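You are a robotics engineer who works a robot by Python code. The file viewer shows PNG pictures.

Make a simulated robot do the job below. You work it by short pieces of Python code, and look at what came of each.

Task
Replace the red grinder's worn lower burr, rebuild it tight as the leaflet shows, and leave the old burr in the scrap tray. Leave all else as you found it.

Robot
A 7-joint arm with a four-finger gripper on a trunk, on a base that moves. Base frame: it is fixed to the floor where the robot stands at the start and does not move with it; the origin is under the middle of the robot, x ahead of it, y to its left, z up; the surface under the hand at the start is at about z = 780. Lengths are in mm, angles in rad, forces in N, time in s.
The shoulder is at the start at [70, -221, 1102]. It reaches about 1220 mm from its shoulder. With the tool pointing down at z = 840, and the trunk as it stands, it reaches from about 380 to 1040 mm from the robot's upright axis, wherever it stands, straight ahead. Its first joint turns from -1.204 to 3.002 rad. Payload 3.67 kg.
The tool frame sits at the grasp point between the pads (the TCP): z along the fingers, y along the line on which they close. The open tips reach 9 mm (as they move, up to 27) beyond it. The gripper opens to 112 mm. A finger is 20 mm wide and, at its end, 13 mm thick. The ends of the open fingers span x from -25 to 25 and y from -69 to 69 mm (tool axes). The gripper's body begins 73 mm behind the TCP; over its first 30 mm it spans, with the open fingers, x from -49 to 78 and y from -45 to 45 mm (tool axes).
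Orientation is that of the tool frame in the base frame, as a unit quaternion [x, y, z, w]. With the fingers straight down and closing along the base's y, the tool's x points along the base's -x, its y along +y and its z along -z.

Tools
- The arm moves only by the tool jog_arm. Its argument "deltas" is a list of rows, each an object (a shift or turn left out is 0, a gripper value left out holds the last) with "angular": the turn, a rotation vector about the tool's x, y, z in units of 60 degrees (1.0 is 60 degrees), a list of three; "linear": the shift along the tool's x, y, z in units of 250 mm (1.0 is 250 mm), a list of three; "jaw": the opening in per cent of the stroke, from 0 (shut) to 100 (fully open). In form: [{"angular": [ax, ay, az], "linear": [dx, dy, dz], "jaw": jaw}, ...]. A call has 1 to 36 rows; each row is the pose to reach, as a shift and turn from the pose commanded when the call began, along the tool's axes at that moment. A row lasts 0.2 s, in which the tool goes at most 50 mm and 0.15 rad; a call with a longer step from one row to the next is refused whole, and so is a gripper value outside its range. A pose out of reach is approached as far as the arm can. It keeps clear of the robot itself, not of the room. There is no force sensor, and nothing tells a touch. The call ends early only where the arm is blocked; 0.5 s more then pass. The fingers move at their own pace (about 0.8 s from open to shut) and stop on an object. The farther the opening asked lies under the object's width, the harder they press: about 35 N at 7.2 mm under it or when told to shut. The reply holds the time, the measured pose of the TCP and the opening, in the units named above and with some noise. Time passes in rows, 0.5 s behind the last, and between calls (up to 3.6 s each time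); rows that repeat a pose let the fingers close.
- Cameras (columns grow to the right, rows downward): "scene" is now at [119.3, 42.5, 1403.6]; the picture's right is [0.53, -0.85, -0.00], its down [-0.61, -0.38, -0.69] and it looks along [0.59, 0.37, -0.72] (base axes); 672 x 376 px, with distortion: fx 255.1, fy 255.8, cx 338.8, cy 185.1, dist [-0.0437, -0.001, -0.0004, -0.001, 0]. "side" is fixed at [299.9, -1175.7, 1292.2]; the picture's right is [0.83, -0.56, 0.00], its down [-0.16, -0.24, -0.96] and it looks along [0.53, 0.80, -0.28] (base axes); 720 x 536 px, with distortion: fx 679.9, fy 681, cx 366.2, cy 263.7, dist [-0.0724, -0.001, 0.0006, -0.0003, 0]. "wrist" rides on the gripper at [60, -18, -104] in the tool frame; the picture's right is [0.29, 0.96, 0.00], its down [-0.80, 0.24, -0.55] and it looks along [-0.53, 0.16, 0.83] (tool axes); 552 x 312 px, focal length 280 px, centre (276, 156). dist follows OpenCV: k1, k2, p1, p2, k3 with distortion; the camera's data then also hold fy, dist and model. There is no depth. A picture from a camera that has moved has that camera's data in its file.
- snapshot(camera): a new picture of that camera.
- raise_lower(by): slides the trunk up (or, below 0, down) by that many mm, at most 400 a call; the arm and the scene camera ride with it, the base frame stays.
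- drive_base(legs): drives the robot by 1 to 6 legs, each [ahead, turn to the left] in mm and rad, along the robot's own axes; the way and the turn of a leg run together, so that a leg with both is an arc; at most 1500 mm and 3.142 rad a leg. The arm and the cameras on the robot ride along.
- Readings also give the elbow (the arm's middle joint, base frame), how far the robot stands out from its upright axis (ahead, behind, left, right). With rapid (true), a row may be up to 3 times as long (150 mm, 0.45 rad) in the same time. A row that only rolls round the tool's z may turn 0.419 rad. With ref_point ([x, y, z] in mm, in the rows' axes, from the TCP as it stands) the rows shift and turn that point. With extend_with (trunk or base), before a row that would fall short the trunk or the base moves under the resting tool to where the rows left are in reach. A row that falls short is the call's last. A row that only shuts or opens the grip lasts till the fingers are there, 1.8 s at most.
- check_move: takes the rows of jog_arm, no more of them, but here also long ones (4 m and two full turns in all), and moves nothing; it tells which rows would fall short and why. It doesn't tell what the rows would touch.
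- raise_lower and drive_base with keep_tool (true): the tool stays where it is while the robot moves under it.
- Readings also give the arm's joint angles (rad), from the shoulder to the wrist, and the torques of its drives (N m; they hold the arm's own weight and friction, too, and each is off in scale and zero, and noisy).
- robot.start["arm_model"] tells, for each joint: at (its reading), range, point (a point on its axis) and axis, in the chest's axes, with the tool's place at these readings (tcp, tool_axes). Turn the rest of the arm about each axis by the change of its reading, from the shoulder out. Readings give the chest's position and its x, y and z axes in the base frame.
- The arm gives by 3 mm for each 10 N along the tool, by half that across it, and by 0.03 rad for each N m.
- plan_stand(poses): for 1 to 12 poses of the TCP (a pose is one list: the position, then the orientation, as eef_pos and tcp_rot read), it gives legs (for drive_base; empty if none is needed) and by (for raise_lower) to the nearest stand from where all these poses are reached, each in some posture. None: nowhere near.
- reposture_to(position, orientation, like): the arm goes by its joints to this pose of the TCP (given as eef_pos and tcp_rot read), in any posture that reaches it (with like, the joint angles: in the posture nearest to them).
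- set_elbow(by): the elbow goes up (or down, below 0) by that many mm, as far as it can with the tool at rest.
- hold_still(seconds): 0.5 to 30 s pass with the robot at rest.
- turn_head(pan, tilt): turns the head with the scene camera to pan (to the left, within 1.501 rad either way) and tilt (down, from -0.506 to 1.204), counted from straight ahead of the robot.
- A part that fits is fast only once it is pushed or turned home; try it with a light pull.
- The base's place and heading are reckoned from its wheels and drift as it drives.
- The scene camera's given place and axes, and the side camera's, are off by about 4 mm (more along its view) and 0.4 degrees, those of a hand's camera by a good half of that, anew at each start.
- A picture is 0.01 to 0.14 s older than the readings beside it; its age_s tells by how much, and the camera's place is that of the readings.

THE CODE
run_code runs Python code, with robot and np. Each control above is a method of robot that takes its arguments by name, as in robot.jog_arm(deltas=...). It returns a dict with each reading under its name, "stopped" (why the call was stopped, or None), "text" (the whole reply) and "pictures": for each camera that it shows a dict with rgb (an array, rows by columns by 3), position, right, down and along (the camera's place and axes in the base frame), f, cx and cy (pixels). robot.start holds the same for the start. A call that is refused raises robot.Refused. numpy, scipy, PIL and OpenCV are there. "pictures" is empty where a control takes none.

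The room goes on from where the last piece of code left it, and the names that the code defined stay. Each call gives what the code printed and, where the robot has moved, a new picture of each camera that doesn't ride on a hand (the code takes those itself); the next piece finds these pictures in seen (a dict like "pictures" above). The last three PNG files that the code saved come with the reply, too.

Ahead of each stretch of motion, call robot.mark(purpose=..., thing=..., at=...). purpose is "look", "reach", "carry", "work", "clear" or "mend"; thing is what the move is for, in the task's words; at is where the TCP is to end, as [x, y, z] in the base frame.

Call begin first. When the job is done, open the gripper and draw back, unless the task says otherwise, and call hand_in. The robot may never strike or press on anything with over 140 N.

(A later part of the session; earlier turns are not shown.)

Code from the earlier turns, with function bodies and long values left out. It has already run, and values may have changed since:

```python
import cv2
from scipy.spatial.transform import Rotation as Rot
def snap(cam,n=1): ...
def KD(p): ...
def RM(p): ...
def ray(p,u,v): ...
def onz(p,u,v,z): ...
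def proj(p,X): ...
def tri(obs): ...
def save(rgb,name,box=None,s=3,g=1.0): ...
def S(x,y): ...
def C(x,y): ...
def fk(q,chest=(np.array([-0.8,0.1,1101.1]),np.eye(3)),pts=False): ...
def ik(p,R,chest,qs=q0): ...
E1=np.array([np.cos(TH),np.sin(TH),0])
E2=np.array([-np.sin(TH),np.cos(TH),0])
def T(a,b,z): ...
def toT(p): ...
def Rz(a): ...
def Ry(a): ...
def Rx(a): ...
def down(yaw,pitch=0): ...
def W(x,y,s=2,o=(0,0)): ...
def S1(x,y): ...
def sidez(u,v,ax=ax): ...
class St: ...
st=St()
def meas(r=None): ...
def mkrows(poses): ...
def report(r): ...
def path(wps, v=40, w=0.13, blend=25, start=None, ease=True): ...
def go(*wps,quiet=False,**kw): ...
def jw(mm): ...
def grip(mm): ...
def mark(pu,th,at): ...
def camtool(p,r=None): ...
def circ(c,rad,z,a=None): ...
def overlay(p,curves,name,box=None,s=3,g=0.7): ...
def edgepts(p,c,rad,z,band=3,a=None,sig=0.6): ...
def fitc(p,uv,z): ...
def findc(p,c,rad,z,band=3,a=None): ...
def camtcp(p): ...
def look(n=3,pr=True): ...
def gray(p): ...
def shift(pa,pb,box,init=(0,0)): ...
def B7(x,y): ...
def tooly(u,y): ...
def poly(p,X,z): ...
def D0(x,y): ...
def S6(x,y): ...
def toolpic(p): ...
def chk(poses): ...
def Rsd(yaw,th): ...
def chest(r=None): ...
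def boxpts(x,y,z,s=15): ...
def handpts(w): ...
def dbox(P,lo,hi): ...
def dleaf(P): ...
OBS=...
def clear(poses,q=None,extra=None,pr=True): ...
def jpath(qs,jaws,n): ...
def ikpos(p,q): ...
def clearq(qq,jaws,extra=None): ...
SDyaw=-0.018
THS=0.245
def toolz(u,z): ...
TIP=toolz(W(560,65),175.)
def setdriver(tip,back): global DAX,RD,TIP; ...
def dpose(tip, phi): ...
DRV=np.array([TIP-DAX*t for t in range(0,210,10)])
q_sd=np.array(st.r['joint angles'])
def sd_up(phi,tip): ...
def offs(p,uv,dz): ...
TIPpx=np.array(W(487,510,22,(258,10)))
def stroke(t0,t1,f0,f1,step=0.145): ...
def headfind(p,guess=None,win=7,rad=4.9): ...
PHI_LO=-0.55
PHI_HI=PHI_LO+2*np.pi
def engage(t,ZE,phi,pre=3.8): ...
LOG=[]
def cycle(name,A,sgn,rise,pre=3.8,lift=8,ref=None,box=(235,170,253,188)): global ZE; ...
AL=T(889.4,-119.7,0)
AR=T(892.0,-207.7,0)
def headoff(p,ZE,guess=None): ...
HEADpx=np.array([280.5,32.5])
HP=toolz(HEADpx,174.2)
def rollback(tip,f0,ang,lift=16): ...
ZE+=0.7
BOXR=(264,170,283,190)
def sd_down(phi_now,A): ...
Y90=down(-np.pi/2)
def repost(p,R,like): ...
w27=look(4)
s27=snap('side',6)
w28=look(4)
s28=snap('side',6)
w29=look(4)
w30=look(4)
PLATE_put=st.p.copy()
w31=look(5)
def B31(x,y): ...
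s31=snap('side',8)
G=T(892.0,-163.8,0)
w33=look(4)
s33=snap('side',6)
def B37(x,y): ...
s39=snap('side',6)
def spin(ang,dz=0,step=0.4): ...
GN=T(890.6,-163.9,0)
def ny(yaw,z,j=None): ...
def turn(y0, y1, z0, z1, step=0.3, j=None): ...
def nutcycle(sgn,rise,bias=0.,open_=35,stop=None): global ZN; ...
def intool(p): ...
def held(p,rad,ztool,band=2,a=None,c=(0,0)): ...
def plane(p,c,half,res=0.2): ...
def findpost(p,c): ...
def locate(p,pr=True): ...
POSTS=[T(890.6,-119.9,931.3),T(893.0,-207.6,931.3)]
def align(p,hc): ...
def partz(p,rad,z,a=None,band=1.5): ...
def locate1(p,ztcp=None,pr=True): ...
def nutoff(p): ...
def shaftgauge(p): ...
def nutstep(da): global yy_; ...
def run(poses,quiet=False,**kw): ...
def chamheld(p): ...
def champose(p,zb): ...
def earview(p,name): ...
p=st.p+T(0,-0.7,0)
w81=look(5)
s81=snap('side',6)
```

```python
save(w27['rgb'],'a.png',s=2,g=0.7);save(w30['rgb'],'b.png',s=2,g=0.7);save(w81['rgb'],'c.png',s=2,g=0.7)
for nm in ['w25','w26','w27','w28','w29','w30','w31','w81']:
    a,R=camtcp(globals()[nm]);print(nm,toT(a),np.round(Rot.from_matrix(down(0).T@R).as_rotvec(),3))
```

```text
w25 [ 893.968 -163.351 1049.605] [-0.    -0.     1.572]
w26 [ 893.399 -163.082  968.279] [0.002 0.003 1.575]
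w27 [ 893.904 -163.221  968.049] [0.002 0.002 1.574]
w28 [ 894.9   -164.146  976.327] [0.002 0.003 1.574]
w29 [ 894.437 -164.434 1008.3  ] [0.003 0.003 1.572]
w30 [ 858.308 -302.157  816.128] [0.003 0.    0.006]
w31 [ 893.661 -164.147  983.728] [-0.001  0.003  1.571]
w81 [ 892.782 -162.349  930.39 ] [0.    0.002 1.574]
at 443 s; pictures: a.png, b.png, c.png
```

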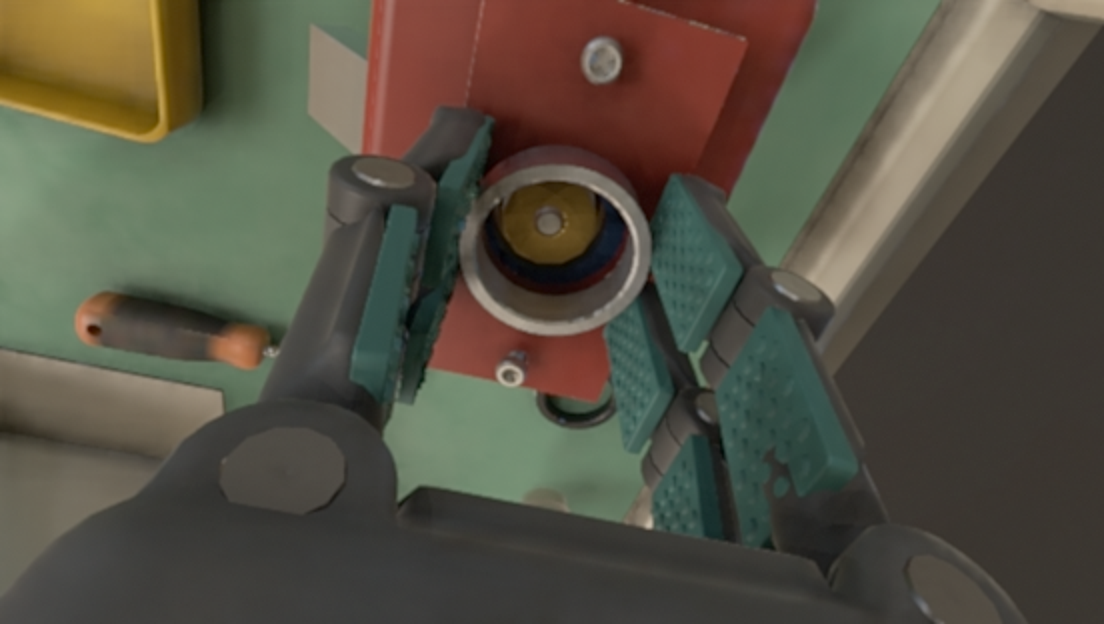

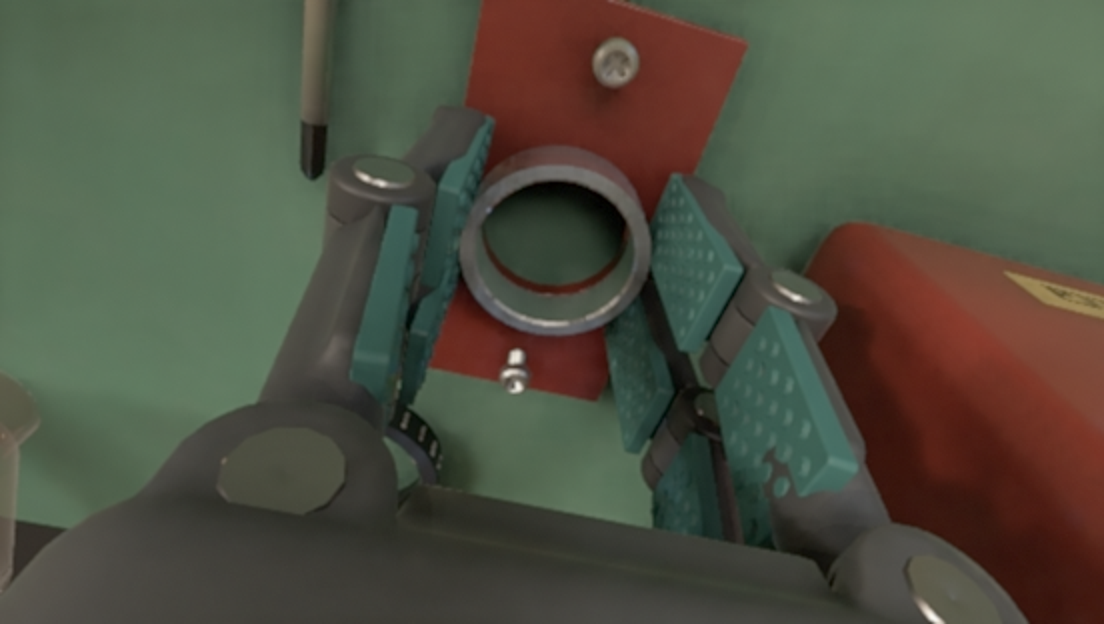

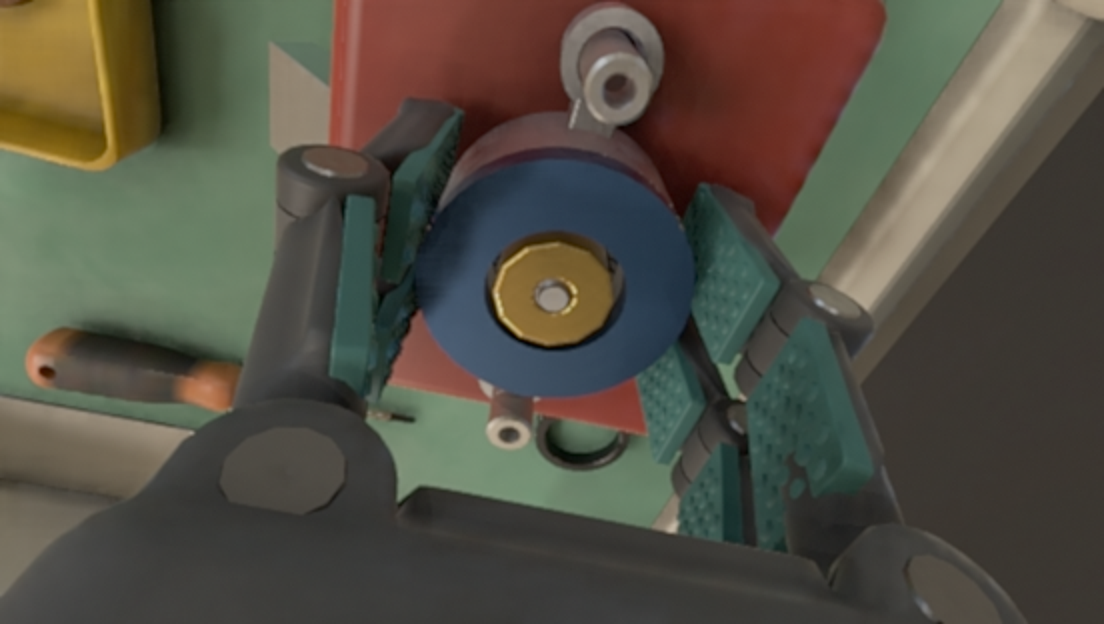

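```python
mark('clear','chamber with upper burr',T(892.3,-164,984))
grip(72)
go((T(891.6,-163.2,955),None,None,25),(T(892.3,-164,984),None,jw(62),30))
w82=look(4);s82=snap('side',8)
save(np.concatenate([w31['rgb'][0:240,150:400],w82['rgb'][0:240,150:400]],1),'a.png',s=3,g=0.7)
save(np.concatenate([s31['rgb'][190:300,200:320],s82['rgb'][190:300,200:320]],1),'b.png',s=6,g=0.7)
print('body',shift(s39,s82,(217,252,250,300))*2.1)
```

```text
t 443.4 T [ 890.818 -163.339  928.2  ] err [-0.782 -0.139 -0.6  ] rot [ 0.  0. -1.] w 72.4 q [2.353, 0.003, 0.147, 1.517, -0.141, -0.845, 1.761] tq [38.29, 2.7, 2.59, -15.13, 0.21, -0.05, -0.05] 
t 444.7 T [ 892.29  -164.649  982.8  ] err [-0.01  -0.649 -1.2  ] rot [ 1. -2. -1.] w 62.4 q [2.41, 0.014, 0.157, 1.496, -0.143, -0.925, 1.759] tq [37.37, 2.1, 2.93, -15.18, 0.15, -0.01, -0.07] 
cam-tcp [ 893.099 -164.666  983.019] vs cmd [ 0.799 -0.666 -0.981] rot [ 1.3  0.1 -2.2]
body [-0.013 -0.041]
at 445 s; pictures: scene, side, a.png, b.png
```

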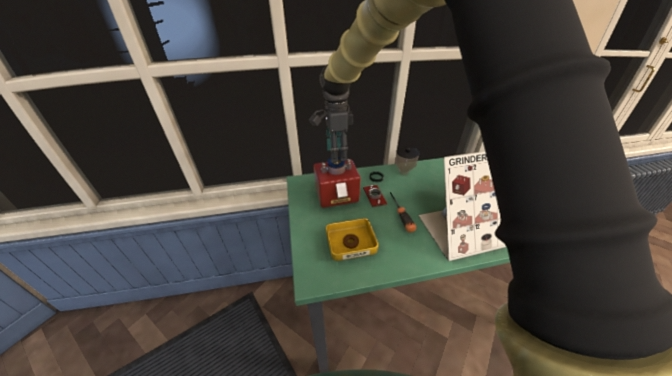

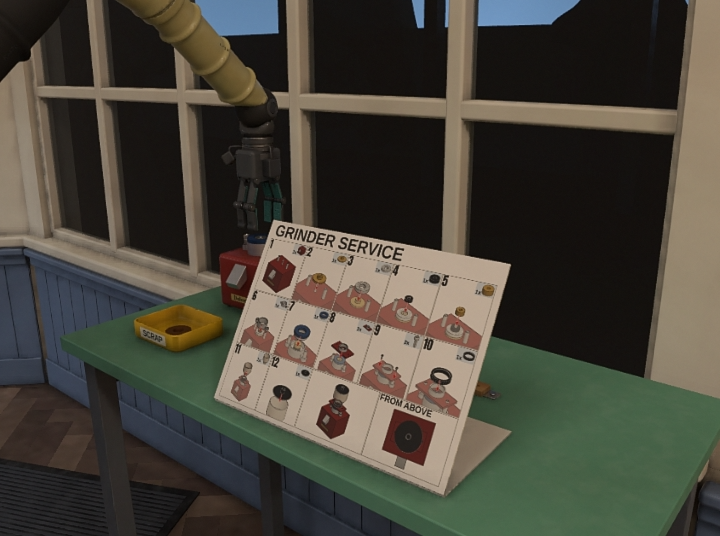

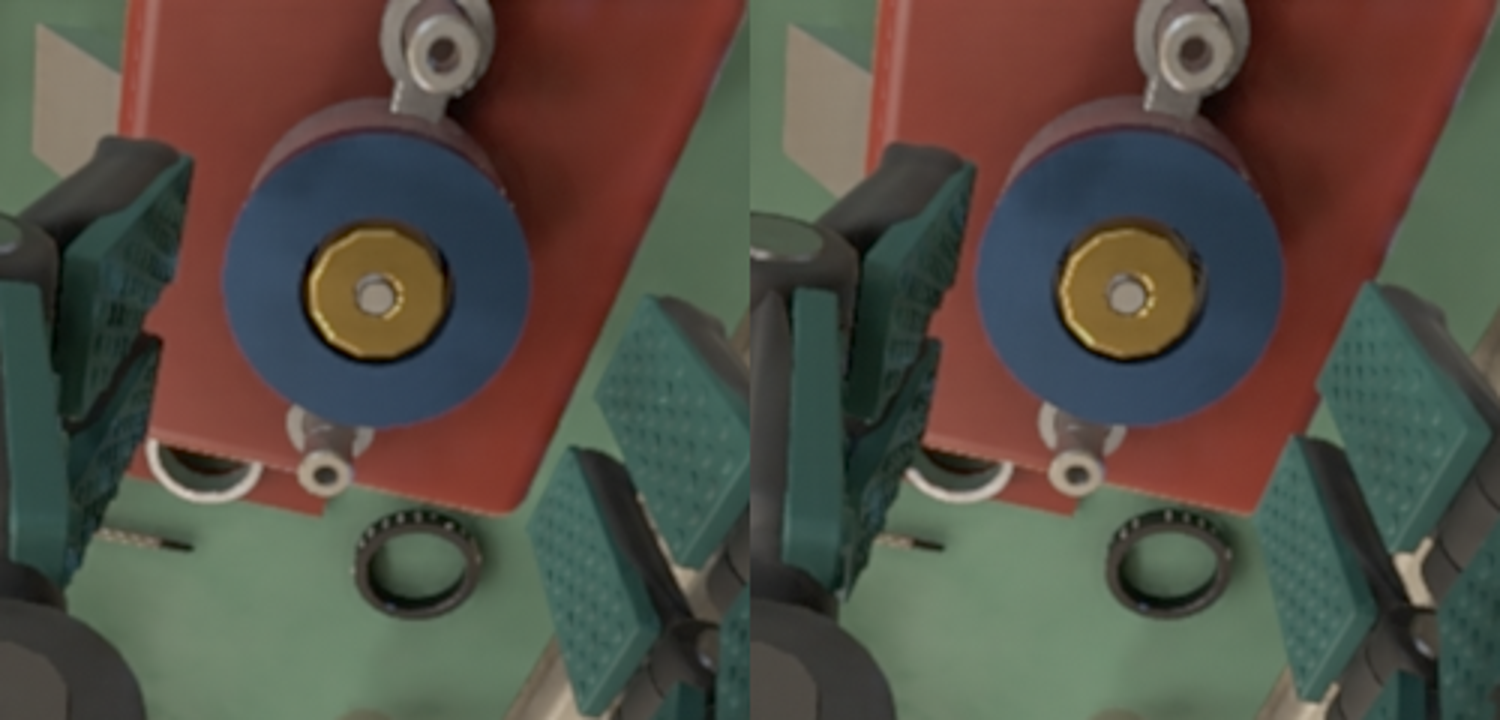

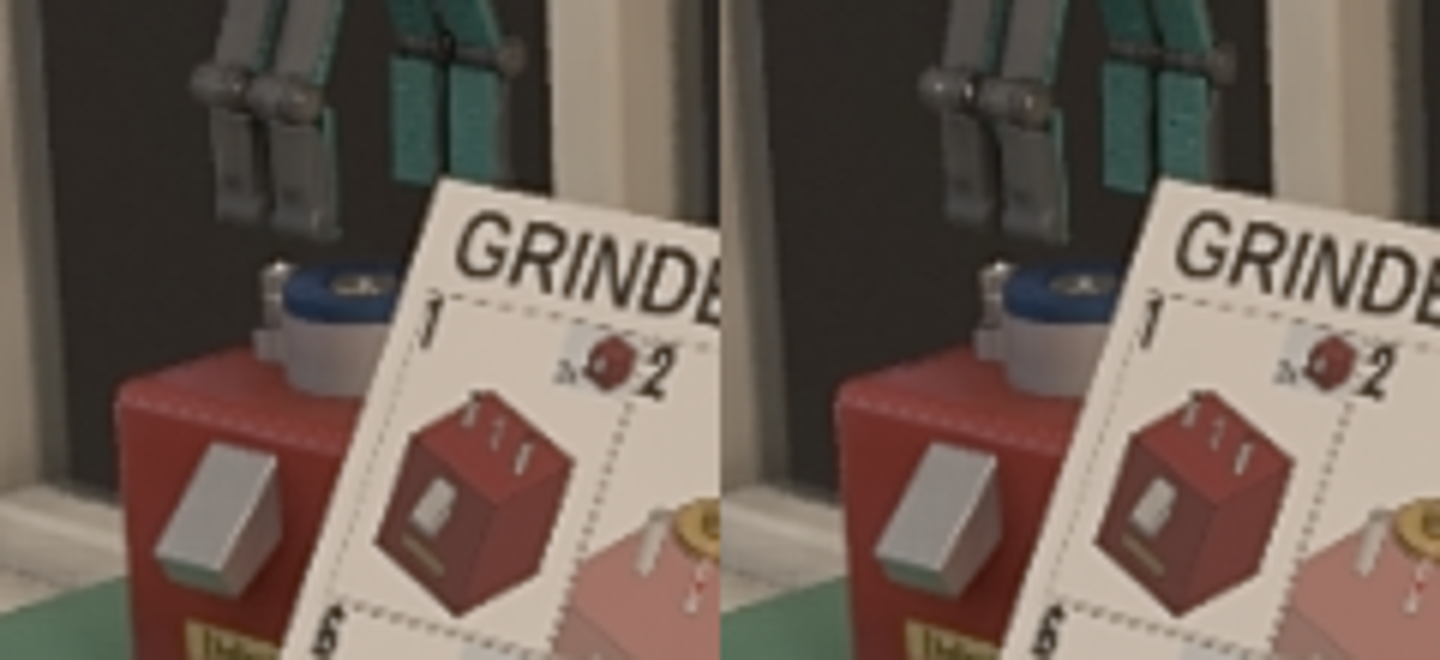

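```python
ps=path([(T(868,-285,975),down(-0.35),jw(60)),(T(858,-303,900),down(0),None),(T(858,-303,850),None,None,30)])
clear(ps)
mark('reach','top plate',PLATE_put)
run(ps)
w83=look(4)
save(w83['rgb'],'a.png',s=2,g=0.7)
for nm,z in [('w83',None)]:
    p=globals()[nm];a,R=camtcp(p)
    c,rad,e=findc(p,T(858.3,-302.5,0),22.5,816.1-17,3);print(toT(c),rad,e,toT(c-a))
a,R=camtcp(w30);c,rad,e=findc(w30,T(858.3,-302.5,0),22.5,816.1-17,3);print(toT(c),rad,e,toT(c-a))
```

```text
{'leaf': 103, 'table': 43, 'body': 15, 'top': 16, 'hopper': 81, 'tray': 101, 'ikerr': 0} q end [ 2.253  0.421  0.326  1.616 -0.734 -0.825  0.429]
t 448.1 T [ 856.989 -305.484  848.2  ] err [-1.011 -2.484 -1.8  ] rot [ 2. -0. -2.] w 60.2 q [2.253, 0.424, 0.325, 1.618, -0.735, -0.824, 0.431] tq [37.6, -11.29, 12.23, -12.02, 0.22, -0.17, -0.06] 
cam-tcp [ 857.766 -305.205  847.4  ] vs cmd [-0.234 -2.205 -2.6  ] rot [ 1.3  3.7 -6.7]
[ 858.864 -303.004  799.1  ] 22.953371152120216 0.0760183333545541 [  1.098   2.201 -48.3  ]
[ 859.474 -302.249  799.1  ] 23.141436841795425 0.07865083154463548 [  1.166  -0.092 -17.028]
at 448 s; pictures: scene, side, a.png
```

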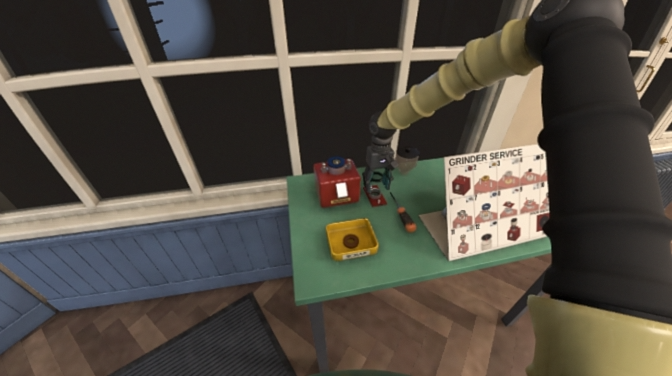

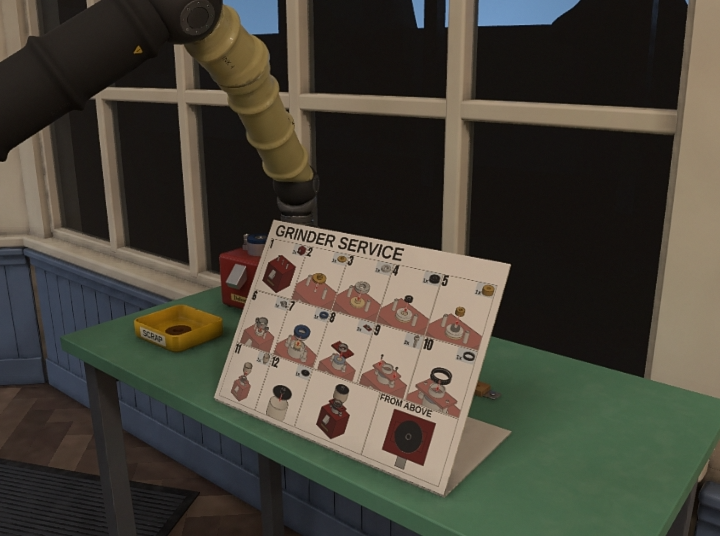

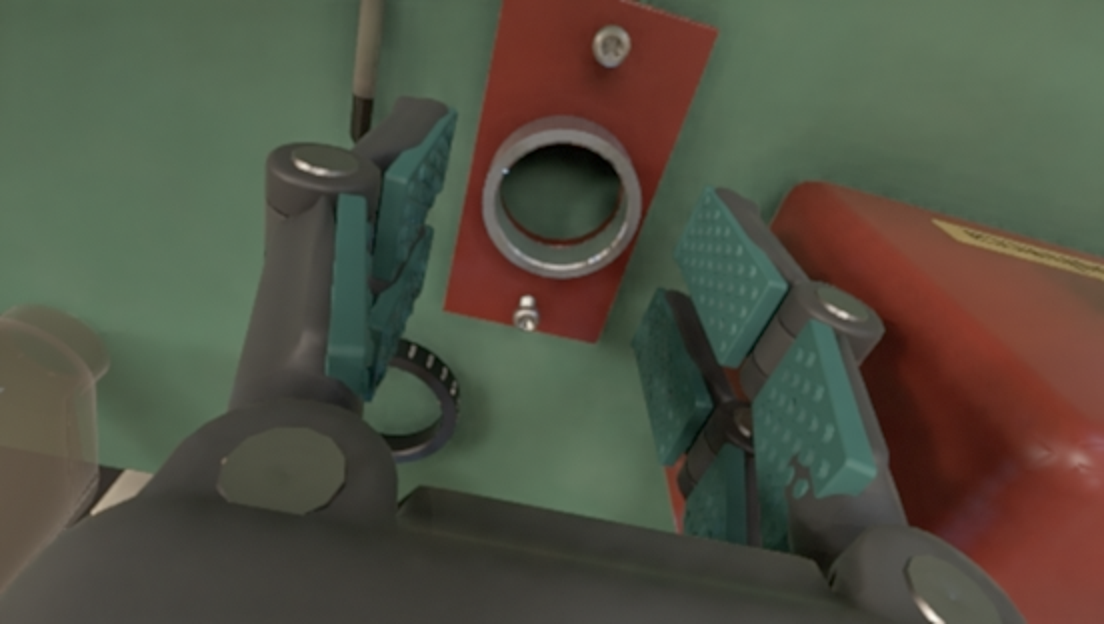

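```python
go((T(858.3,-302.3,816.5),None,None,20))
w84=look(3)
a,R=camtcp(w84);c,rad,e=findc(w84,T(858.9,-302.8,0),23,799.1,3);print(toT(c),rad,e,toT(c-a))
print(held(w84,23,17),held(w30,23,17),held(w27,23,17),held(w29,23,17))
```

```text
t 449.1 T [ 858.08  -301.738  816.5  ] err [-0.22   0.562 -0.   ] rot [ 2. -0. -6.] w 60.2 q [2.21, 0.41, 0.314, 1.613, -0.738, -0.777, 0.436] tq [37.87, -9.94, 11.66, -11.1, 0.08, -0.12, -0.02] 
cam-tcp [ 858.619 -301.823  817.456] vs cmd [0.319 0.477 0.956] rot [ 1.3  1.2 -4.8]
[ 860.429 -302.091  799.1  ] 23.151802458151614 0.053548265299152575 [  1.81   -0.268 -18.356]
(array([-1.149, -0.51 , 17.   ]), np.float64(22.9), np.float64(0.04)) (array([-1.156, -0.009, 17.   ]), np.float64(23.15), np.float64(0.08)) (array([-1.028, -0.013, 17.   ]), np.float64(23.16), np.float64(0.05)) (array([-1.08 , -0.013, 17.   ]), np.float64(23.14), np.float64(0.06))
at 449 s; pictures: scene, side
```

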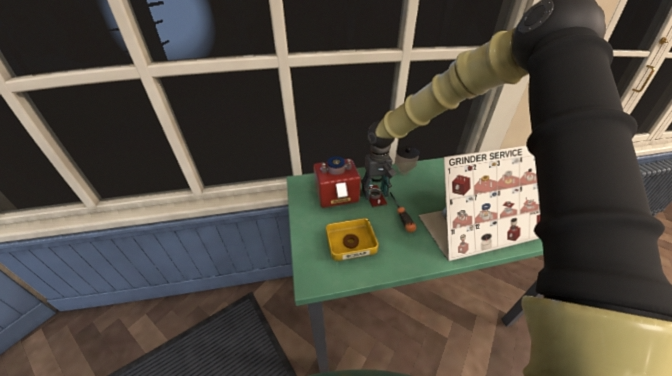

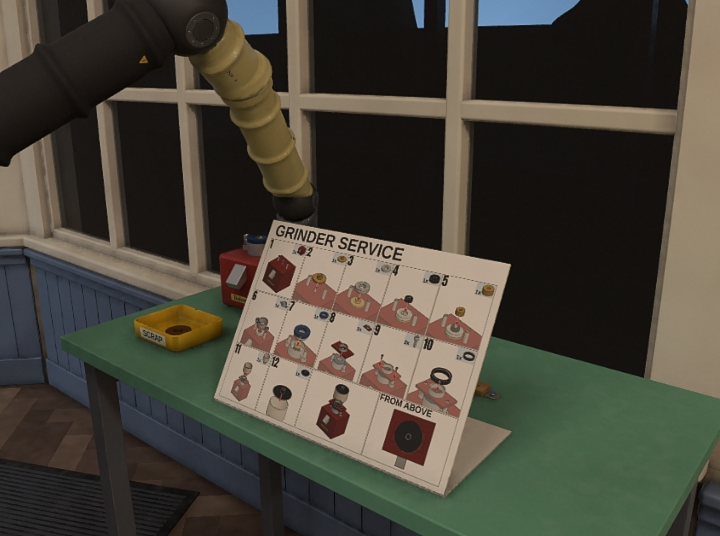

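```python
grip(39)
w85=look(3);print(held(w85,23,17))
mark('carry','top plate',T(892.3,-164,968))
ext=boxpts((-60,60),(-27,27),(30,44))
ps=path([(T(858.3,-302.3,835),None,None,14),(T(860,-300,965),None,None),(T(876,-250,1005),down(-0.75),None,32),(T(892.3,-164,1005),Y90,None,30),(T(892.3,-164,990),None,None,15)])
clear(ps,extra=ext)
run(ps)
w86=look(4);s86=snap('side',8);print(held(w86,23,17))
save(np.concatenate([w29['rgb'][0:240,170:400],w86['rgb'][0:240,170:400]],1),'a.png',s=3.5,g=0.7)
save(np.concatenate([s28['rgb'][190:300,200:320],s86['rgb'][190:300,200:320]],1),'b.png',s=6,g=0.7)
```

```text
t 450.3 T [ 857.824 -301.552  816.2  ] err [-0.476  0.748 -0.3  ] rot [5. 3. 4.] w 44.2 q [2.21, 0.412, 0.316, 1.613, -0.74, -0.778, 0.429] tq [38.65, -9.71, 12.8, -11.22, 0.23, -0.03, -0.02] 
cam-tcp [ 858.641 -301.907  815.518] vs cmd [ 0.341  0.393 -0.982] rot [3.  2.3 3. ]
(array([-0.022, -0.604, 17.   ]), np.float64(22.34), np.float64(0.43))
{'leaf': 89, 'table': -2, 'body': 20, 'top': 12, 'hopper': 80, 'tray': 73, 'ikerr': 0} q end [ 2.416  0.007  0.149  1.49  -0.128 -0.936  1.747]
t 455.2 T [ 891.897 -163.579  988.   ] err [-0.403  0.421 -2.   ] rot [0. 0. 2.] w 44.2 q [2.414, 0.012, 0.155, 1.492, -0.14, -0.934, 1.754] tq [38.3, 3.24, 2.05, -16.39, 0.14, -0.16, 0.02] 
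cam-tcp [ 893.597 -163.538  988.867] vs cmd [ 1.297  0.462 -1.133] rot [1.9 1.2 0.8]
(array([-2.346, -0.085, 17.   ]), np.float64(23.01), np.float64(0.06))
at 455 s; pictures: scene, side, a.png, b.png
```

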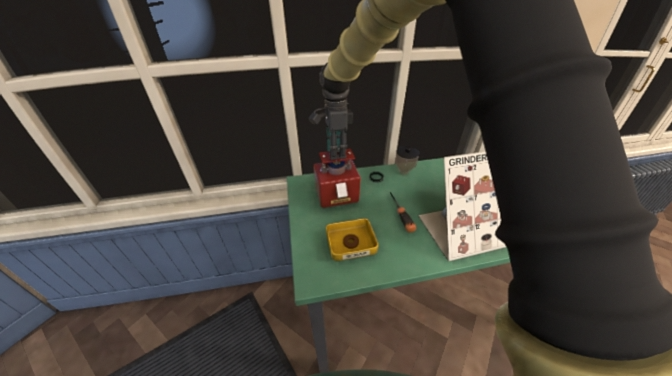

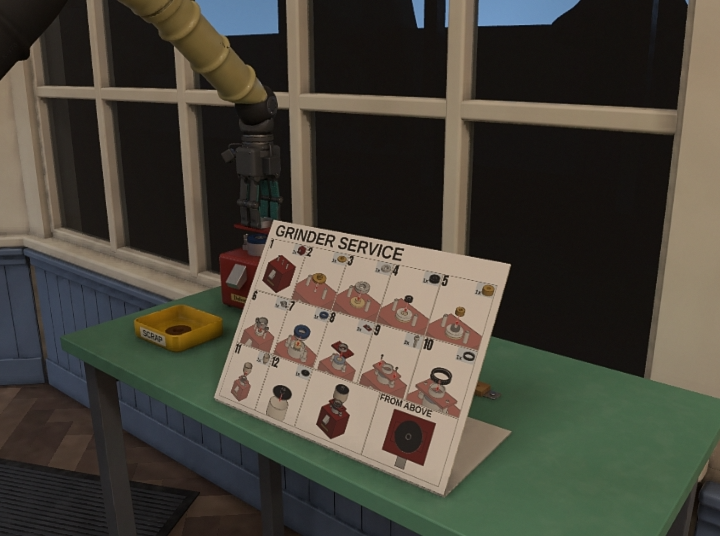

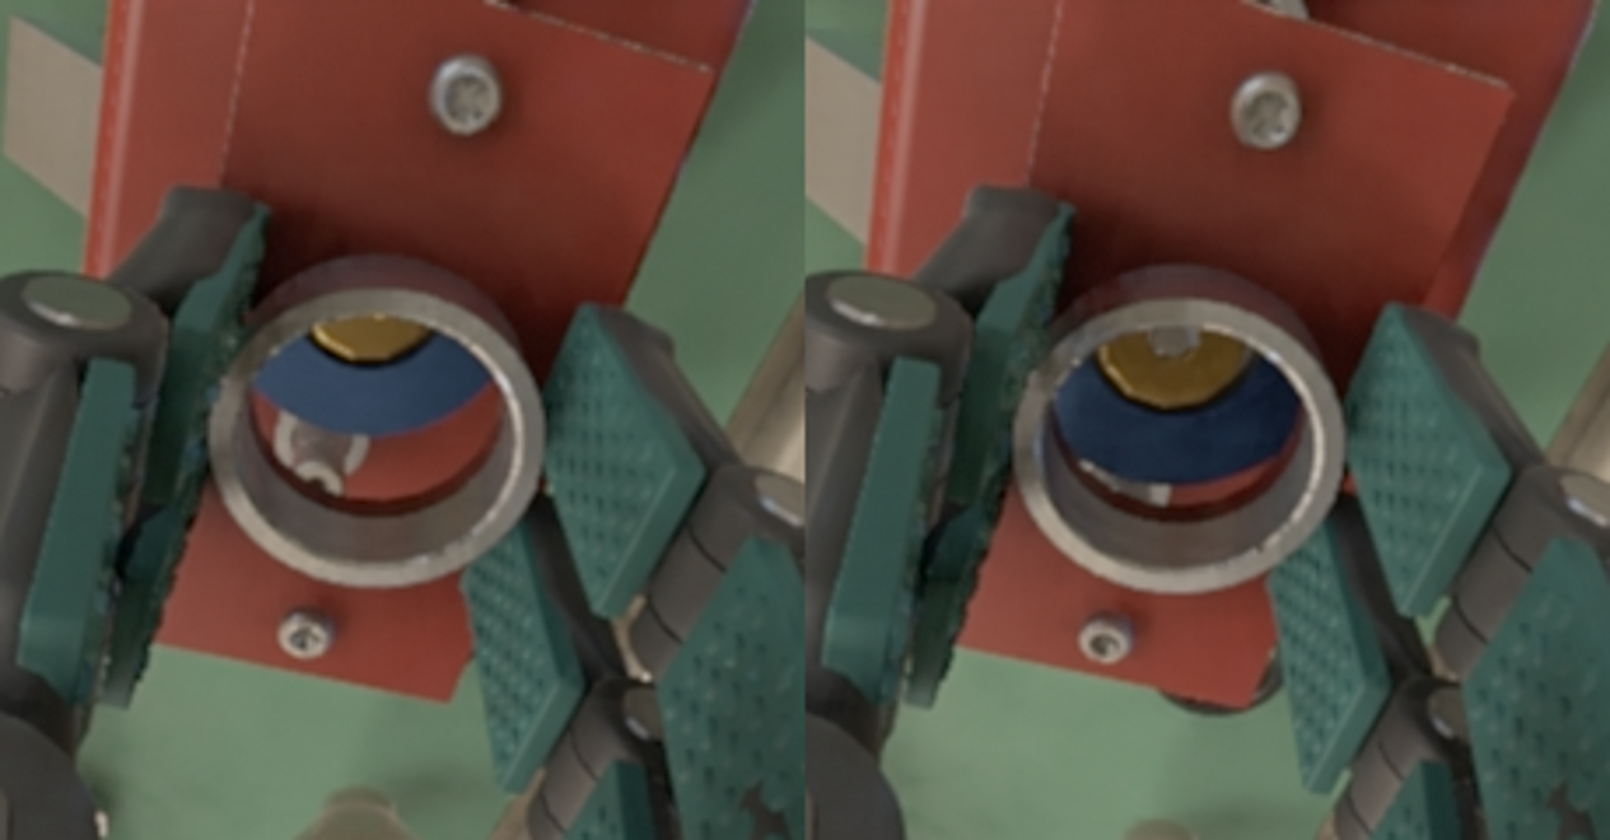

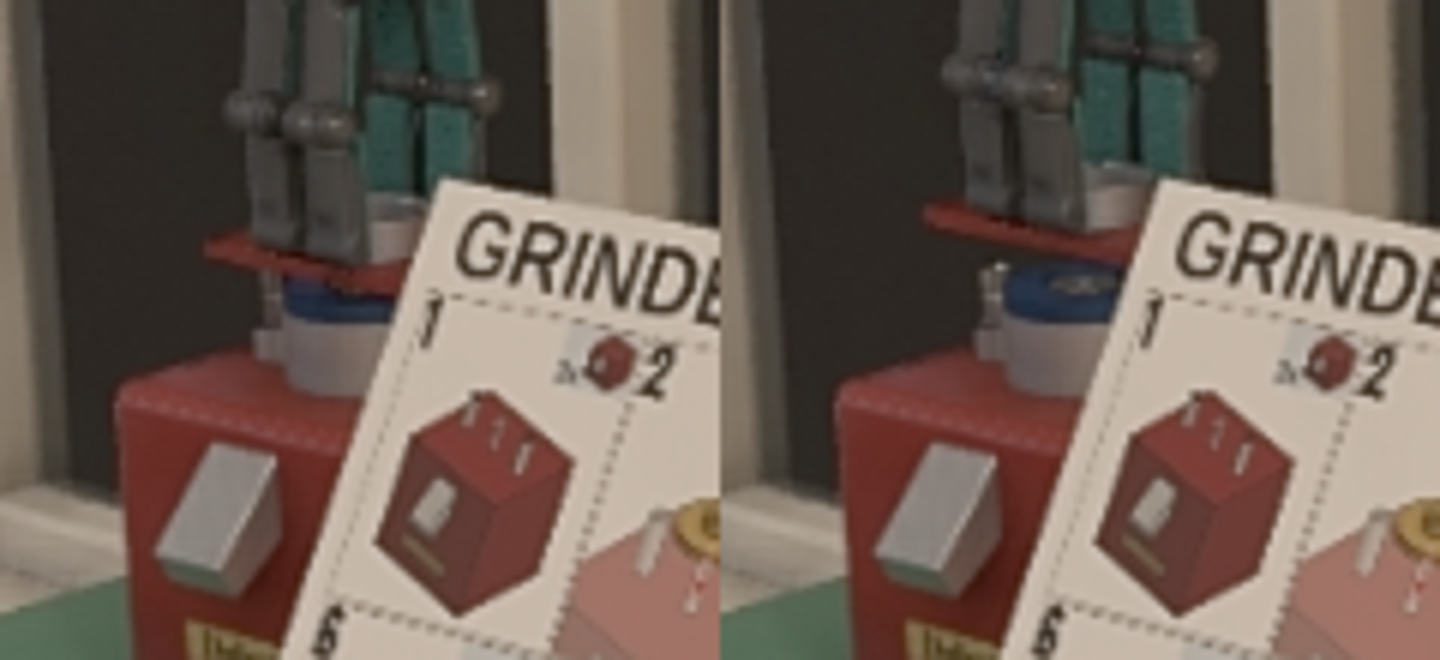

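```python
def cmp(p,name):
    a,R=camtcp(p);return a,R
# reference: posts and blue burr in w82
a82,R82=camtcp(w82)
pl=[findpost(w82,POSTS[i]+T(0.8,0,0)*0) for i in (0,1)]
print([(toT(x[0]),x[1],x[2]) for x in pl]); mid=(pl[0][0]+pl[1][0])/2;dv=toT(pl[0][0]-pl[1][0]);print('mid',toT(mid),'yaw',np.arctan2(-dv[0],dv[1]),np.linalg.norm(dv))
for z in (929,931,933):
    print(z,[ (lambda r:(toT(r[0]),round(r[1],2),round(r[2],2)))(findc(w82,mid,rad,z,2)) for rad in (30,15)])
overlay(w82,[circ(mid,30,931),circ(mid,15,931),circ(mid,3,931)],'a.png',(200,0,350,180),5)
overlay(w86,[circ(mid,30,931),circ(mid,15,931),circ(mid,3,931),circ(pl[0][0],5.5,931.3),circ(pl[0][0],9,912)],'b.png',(200,0,350,200),5)
save(w28['rgb'],'c.png',(200,0,350,200),5,0.7)
```

```text
[(array([ 890.52 , -120.651,  931.3  ]), np.float64(2.75), 4.4), (array([ 893.04 , -208.054,  931.3  ]), np.float64(2.52), 5.0)]
mid [ 891.78  -164.352  931.3  ] yaw 0.028817210602040146 87.43915928751161
929 [(array([ 892.159, -164.378,  929.   ]), np.float64(30.44), np.float64(0.27)), (array([ 892.174, -164.746,  929.   ]), np.float64(13.74), np.float64(0.27))]
931 [(array([ 891.933, -163.627,  931.   ]), np.float64(30.05), np.float64(0.24)), (array([ 891.778, -164.63 ,  931.   ]), np.float64(13.07), np.float64(0.13))]
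933 [(array([ 891.694, -162.868,  933.   ]), np.float64(29.65), np.float64(0.24)), (array([ 891.626, -163.857,  933.   ]), np.float64(12.95), np.float64(0.13))]
at 455 s; pictures: a.png, b.png, c.png
```

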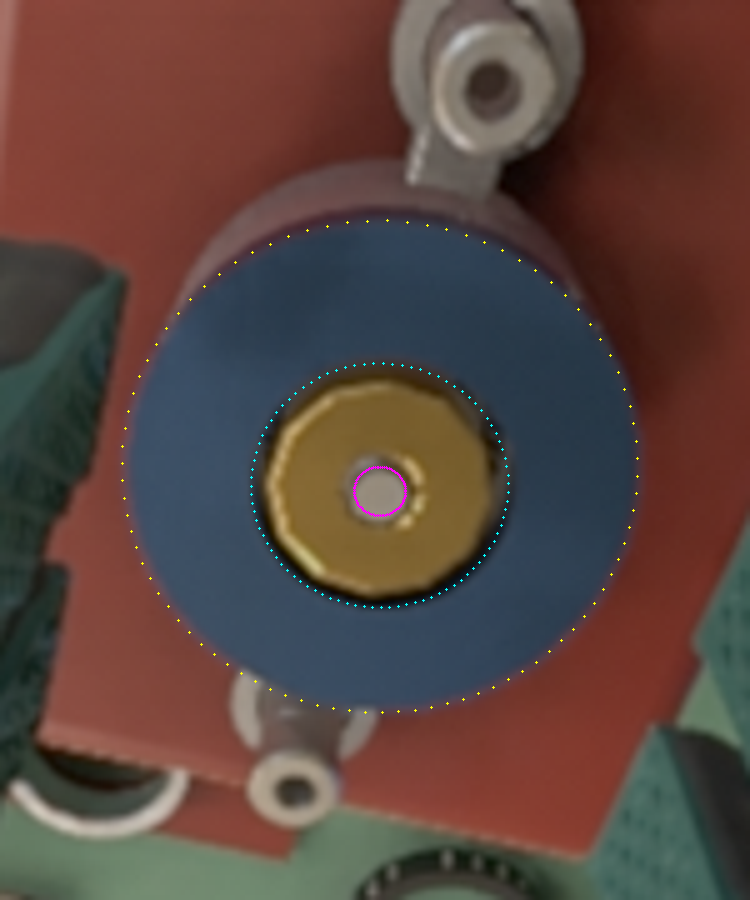

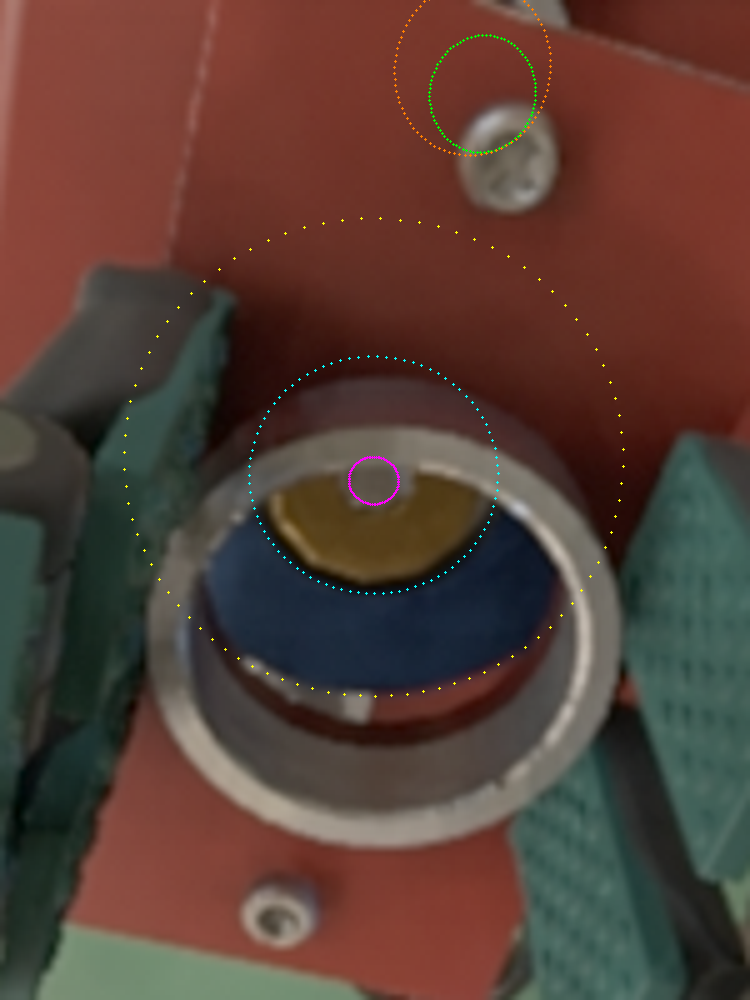

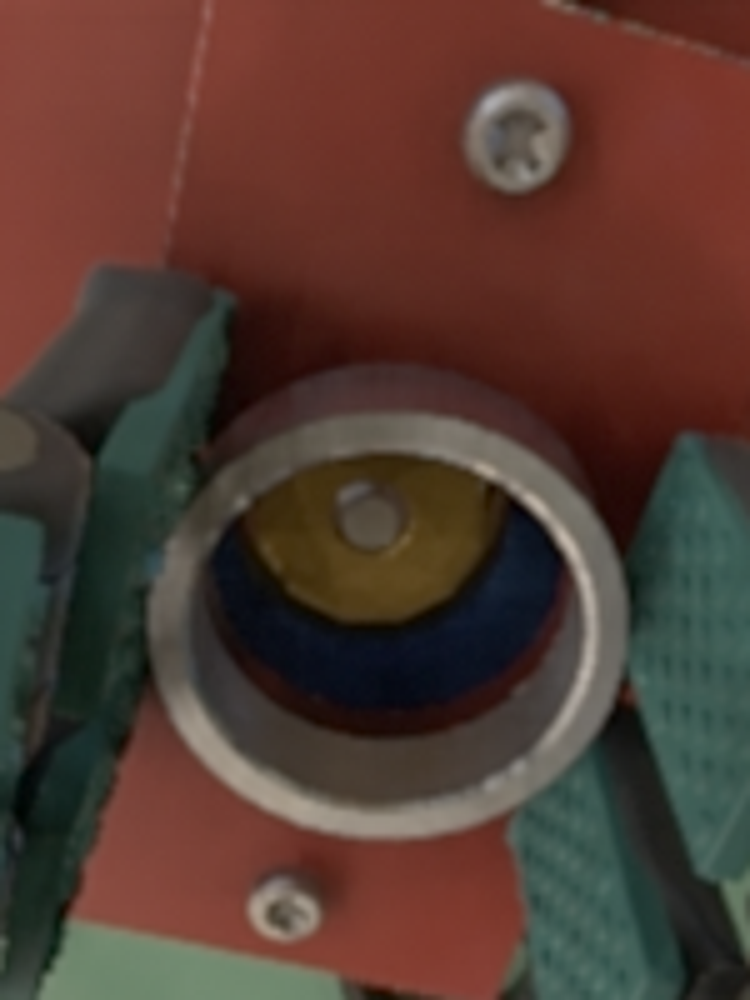

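```python
def heads(p,zt,g=((44,0),(-44,0)),off=(0,0)):
    q=intool(p);out=[]
    for c in g:
        c0=down(0)@np.array([c[0]+off[0],c[1]+off[1],zt])
        im,gg=plane(q,c0,9.6);f=(im[...,1]+im[...,2])/2-0.36*im[...,0];f=np.clip(f,0,35).astype(np.float32)
        t=np.arange(-6.0,6.01,0.2);rr=np.hypot(*np.meshgrid(t,t));k=((rr>2.4)&(rr<3.9))/((rr>2.4)&(rr<3.9)).sum()-((rr>4.6)&(rr<6))/((rr>4.6)&(rr<6)).sum()
        s=cv2.matchTemplate(f,k.astype(np.float32),cv2.TM_CCORR);i,j=np.unravel_index(s.argmax(),s.shape)
        out.append(down(0).T@(c0+gg[i+30]*E1+gg[j+30]*E2))
    return np.array(out)
for nm in ['w27','w28','w29','w86']:
    for zt in (24,27,30):
        h=heads(globals()[nm],zt);print(nm,zt,h[:,:2].ravel(),np.linalg.norm(h[0]-h[1]).round(2),h.mean(0)[:2],'yaw',round(np.arctan2(*(h[0]-h[1])[1::-1]),4))
for nm in ['w27','w28','w29','w86']:
    p=globals()[nm]
    print(nm,[held(p,r_,17,1.2) for r_ in (23,19.3)])
```

```text
w27 24 [ 42.8  -3.2 -45.   -0.6] 87.84 [-1.1 -1.9] yaw -0.0296
w27 27 [ 42.4  -2.8 -47.2  -0.4] 89.63 [-2.4 -1.6] yaw -0.0268
w27 30 [ 42.   -2.4 -45.2   0.4] 87.24 [-1.6 -1. ] yaw -0.0321
w28 24 [ 44.2  -2.6 -41.6  -0.4] 85.83 [ 1.3 -1.5] yaw -0.0256
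w28 27 [ 44.   -2.2 -44.   -0. ] 88.03 [ 0.  -1.1] yaw -0.025
w28 30 [ 43.6  -1.8 -46.6   0.6] 90.23 [-1.5 -0.6] yaw -0.0266
w29 24 [ 44.2  -2.8 -41.4  -0.4] 85.63 [ 1.4 -1.6] yaw -0.028
w29 27 [ 43.8  -2.4 -44.    0.2] 87.84 [-0.1 -1.1] yaw -0.0296
w29 30 [ 43.4  -2.  -46.4   0.6] 89.84 [-1.5 -0.7] yaw -0.0289
w86 24 [ 42.4  -2.8 -42.8  -0.8] 85.22 [-0.2 -1.8] yaw -0.0235
w86 27 [ 42.   -2.4 -45.2  -0.4] 87.22 [-1.6 -1.4] yaw -0.0229
w86 30 [ 41.6  -2.  -47.6  -0. ] 89.22 [-3. -1.] yaw -0.0224
w27 [(array([-1.031, -0.008, 17.   ]), np.float64(23.16), np.float64(0.04)), (array([-0.89 , -0.343, 17.   ]), np.float64(19.04), np.float64(0.11))]
w28 [(array([-1.077, -0.018, 17.   ]), np.float64(23.15), np.float64(0.07)), (array([-0.948, -0.344, 17.   ]), np.float64(19.05), np.float64(0.13))]
w29 [(array([-1.081, -0.007, 17.   ]), np.float64(23.14), np.float64(0.05)), (array([-1.096, -0.56 , 17.   ]), np.float64(19.32), np.float64(0.13))]
w86 [(array([-0.716, -0.209, 17.   ]), np.float64(23.58), np.float64(0.45)), (array([-2.206, -0.552, 17.   ]), np.float64(19.03), np.float64(0.13))]
at 455 s; pictures: none, as the robot has not moved
```

```python
go((T(892.1,-163.0,979),None,None,8))
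w87=look(4)
def relg(p):
    # grinder axis from the shaft top and the blue burr's edges, as seen through the neck
    a,R=camtcp(p);return a,R
a,R=camtcp(w87);h=heads(w87,27.3);print(h,[toT(a+R@x) for x in h])
overlay(w87,[circ(mid,30,931),circ(mid,15,931),circ(mid,3,931),circ(mid,13.07,931)],'b.png',(200,0,350,200),5)
overlay(w28,[circ(mid,30,931),circ(mid,15,931),circ(mid,3,931),circ(mid,13.07,931)],'a.png',(200,0,350,200),5)
overlay(w27,[circ(mid,30,931),circ(mid,15,931),circ(mid,3,931),circ(mid,13.07,931)],'c.png',(200,0,350,200),5)
```

```text
t 456.3 T [ 891.763 -163.011  977.3  ] err [-0.337 -0.011 -1.7  ] rot [0. 0. 2.] w 44.2 q [2.403, 0.009, 0.154, 1.497, -0.138, -0.916, 1.752] tq [38.58, 1.85, 2.86, -16.55, 0.21, -0.1, -0.07] 
cam-tcp [ 892.931 -163.612  977.899] vs cmd [ 0.831 -0.612 -1.101] rot [ 1.4  1.  -0. ]
[[ 42.6  -2.4  27.3]
 [-45.2  -0.2  27.3]] [array([ 890.505, -120.975,  950.66 ]), array([ 892.702, -208.775,  950.537])]
at 456 s; pictures: scene, side, b.png, a.png, c.png
```

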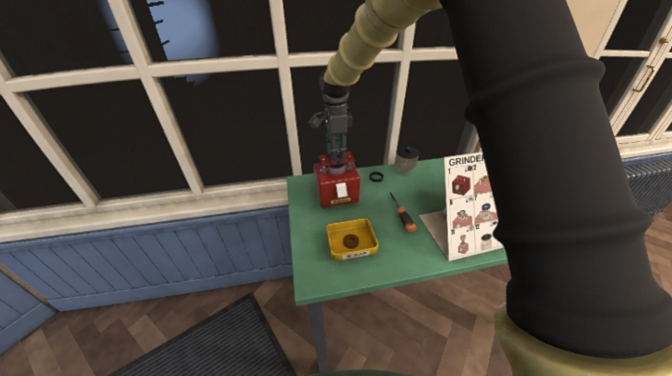

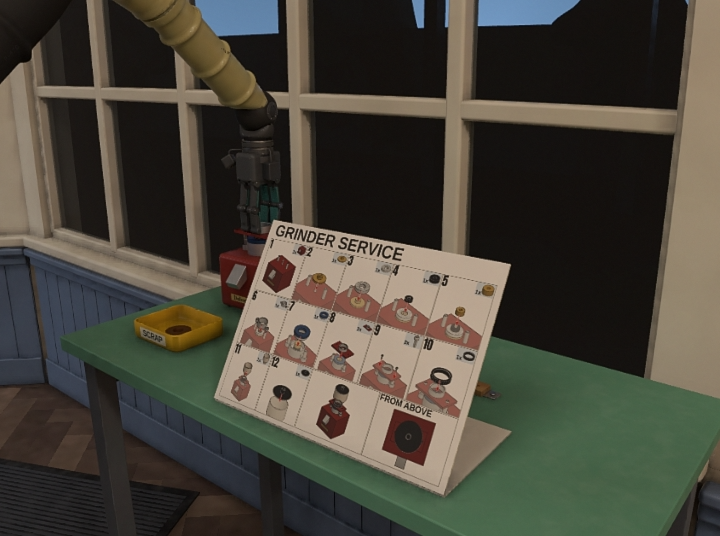

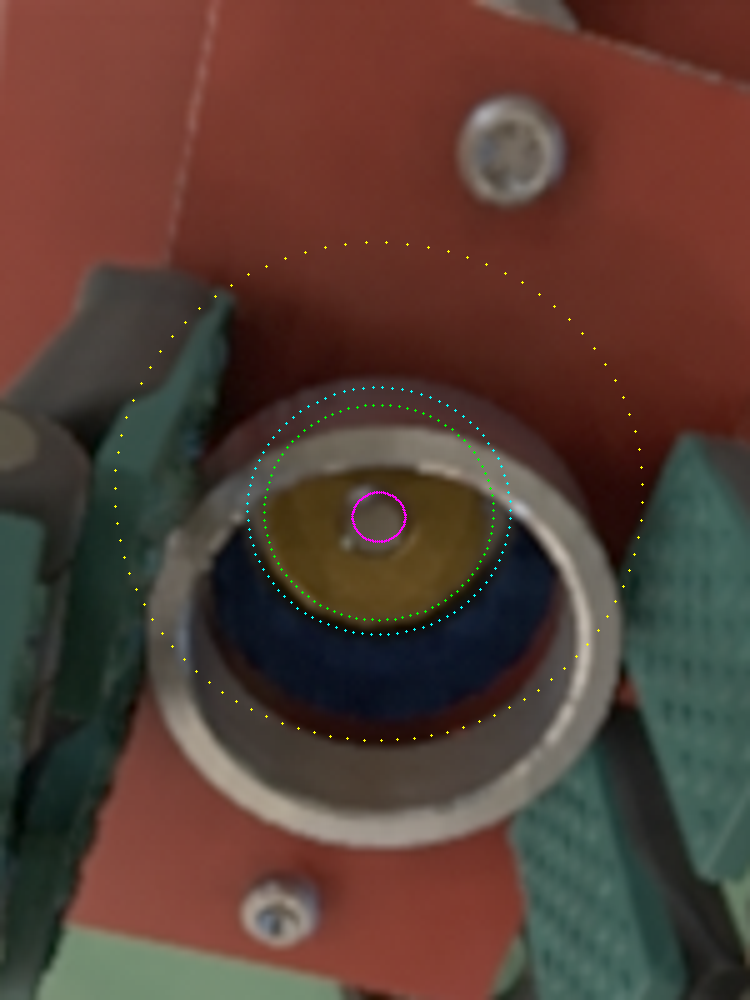

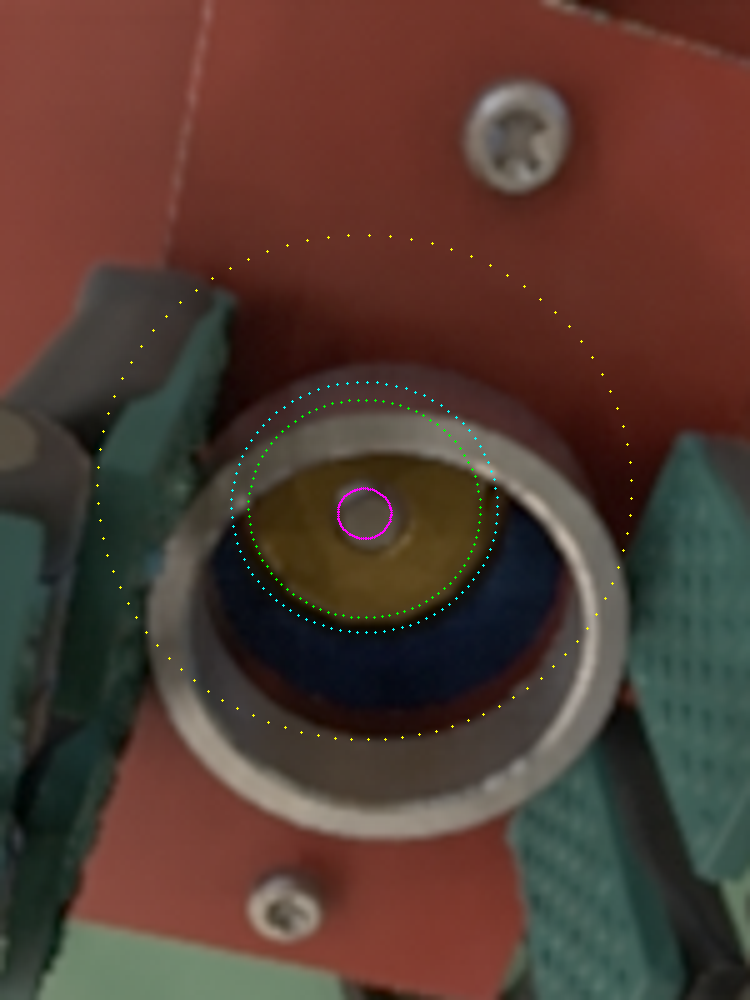

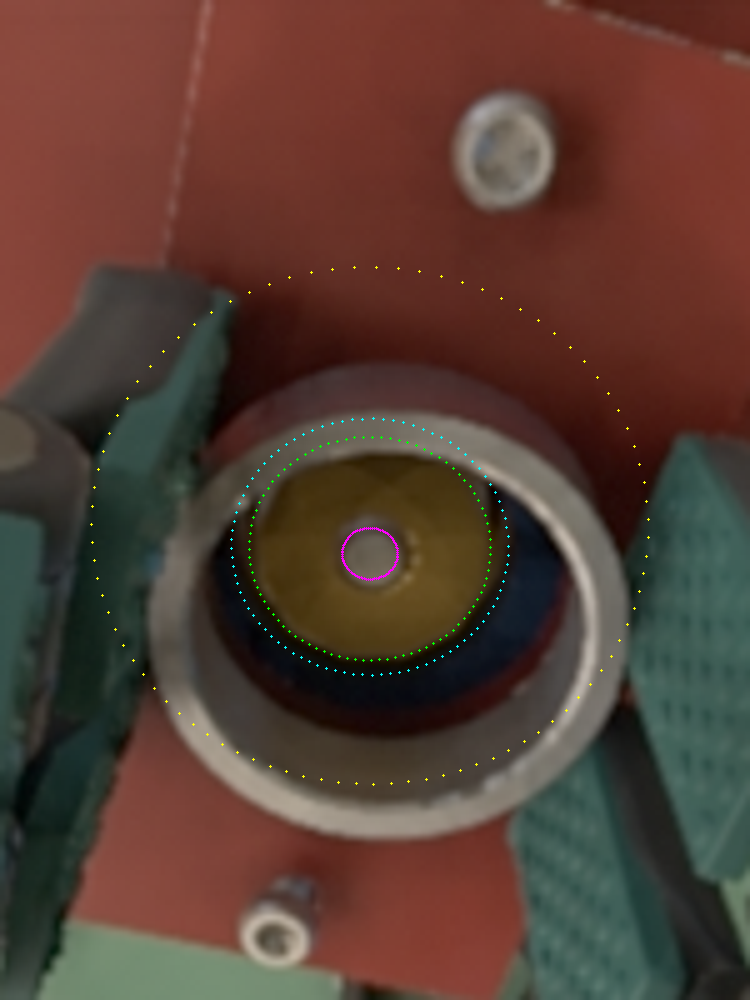

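```python
go((T(892.0,-162.6,969.6),None,None,3.5))
w88=look(4);s88=snap('side',8)
a,R=camtcp(w88)
for zt in (24,27): h=heads(w88,zt);print(h[:,:2].ravel(),np.linalg.norm(h[0]-h[1]),[toT(a+R@x) for x in h])
print(held(w88,23,17,1.5,c=(-2,0)))
overlay(w88,[circ(mid,3,931)],'a.png',(200,0,350,200),5)
save(np.concatenate([s27['rgb'][190:300,200:320],s88['rgb'][190:300,200:320]],1),'b.png',s=6,g=0.7)
print('plate vs orig',shift(s27,s88,(230,226,246,240))*2.1)
```

```text
t 457.2 T [ 891.992 -163.609  970.6  ] err [-0.008 -1.009  1.   ] rot [ 4. -2.  2.] w 44.2 q [2.395, 0.009, 0.152, 1.501, -0.136, -0.902, 1.752] tq [36.96, 3.06, 2.51, -14.51, 0.13, -0.25, -0.04] 
cam-tcp [ 894.553 -162.873  969.532] vs cmd [ 2.553 -0.273 -0.068] rot [4.8 0.4 1.9]
[ 42.2   0.2 -43.8  -3.4] 86.07531585768362 [array([ 894.663, -120.559,  945.733]), array([ 891.225, -206.565,  945.324])]
[ 41.6   0.6 -46.   -3.2] 87.68238135452296 [array([ 895.063, -121.144,  942.73 ]), array([ 891.428, -208.75 ,  942.314])]
(array([-1.858, -0.097, 17.   ]), np.float64(23.03), np.float64(0.05))
plate vs orig [ 0.101 -0.222]
at 457 s; pictures: scene, side, a.png, b.png
```

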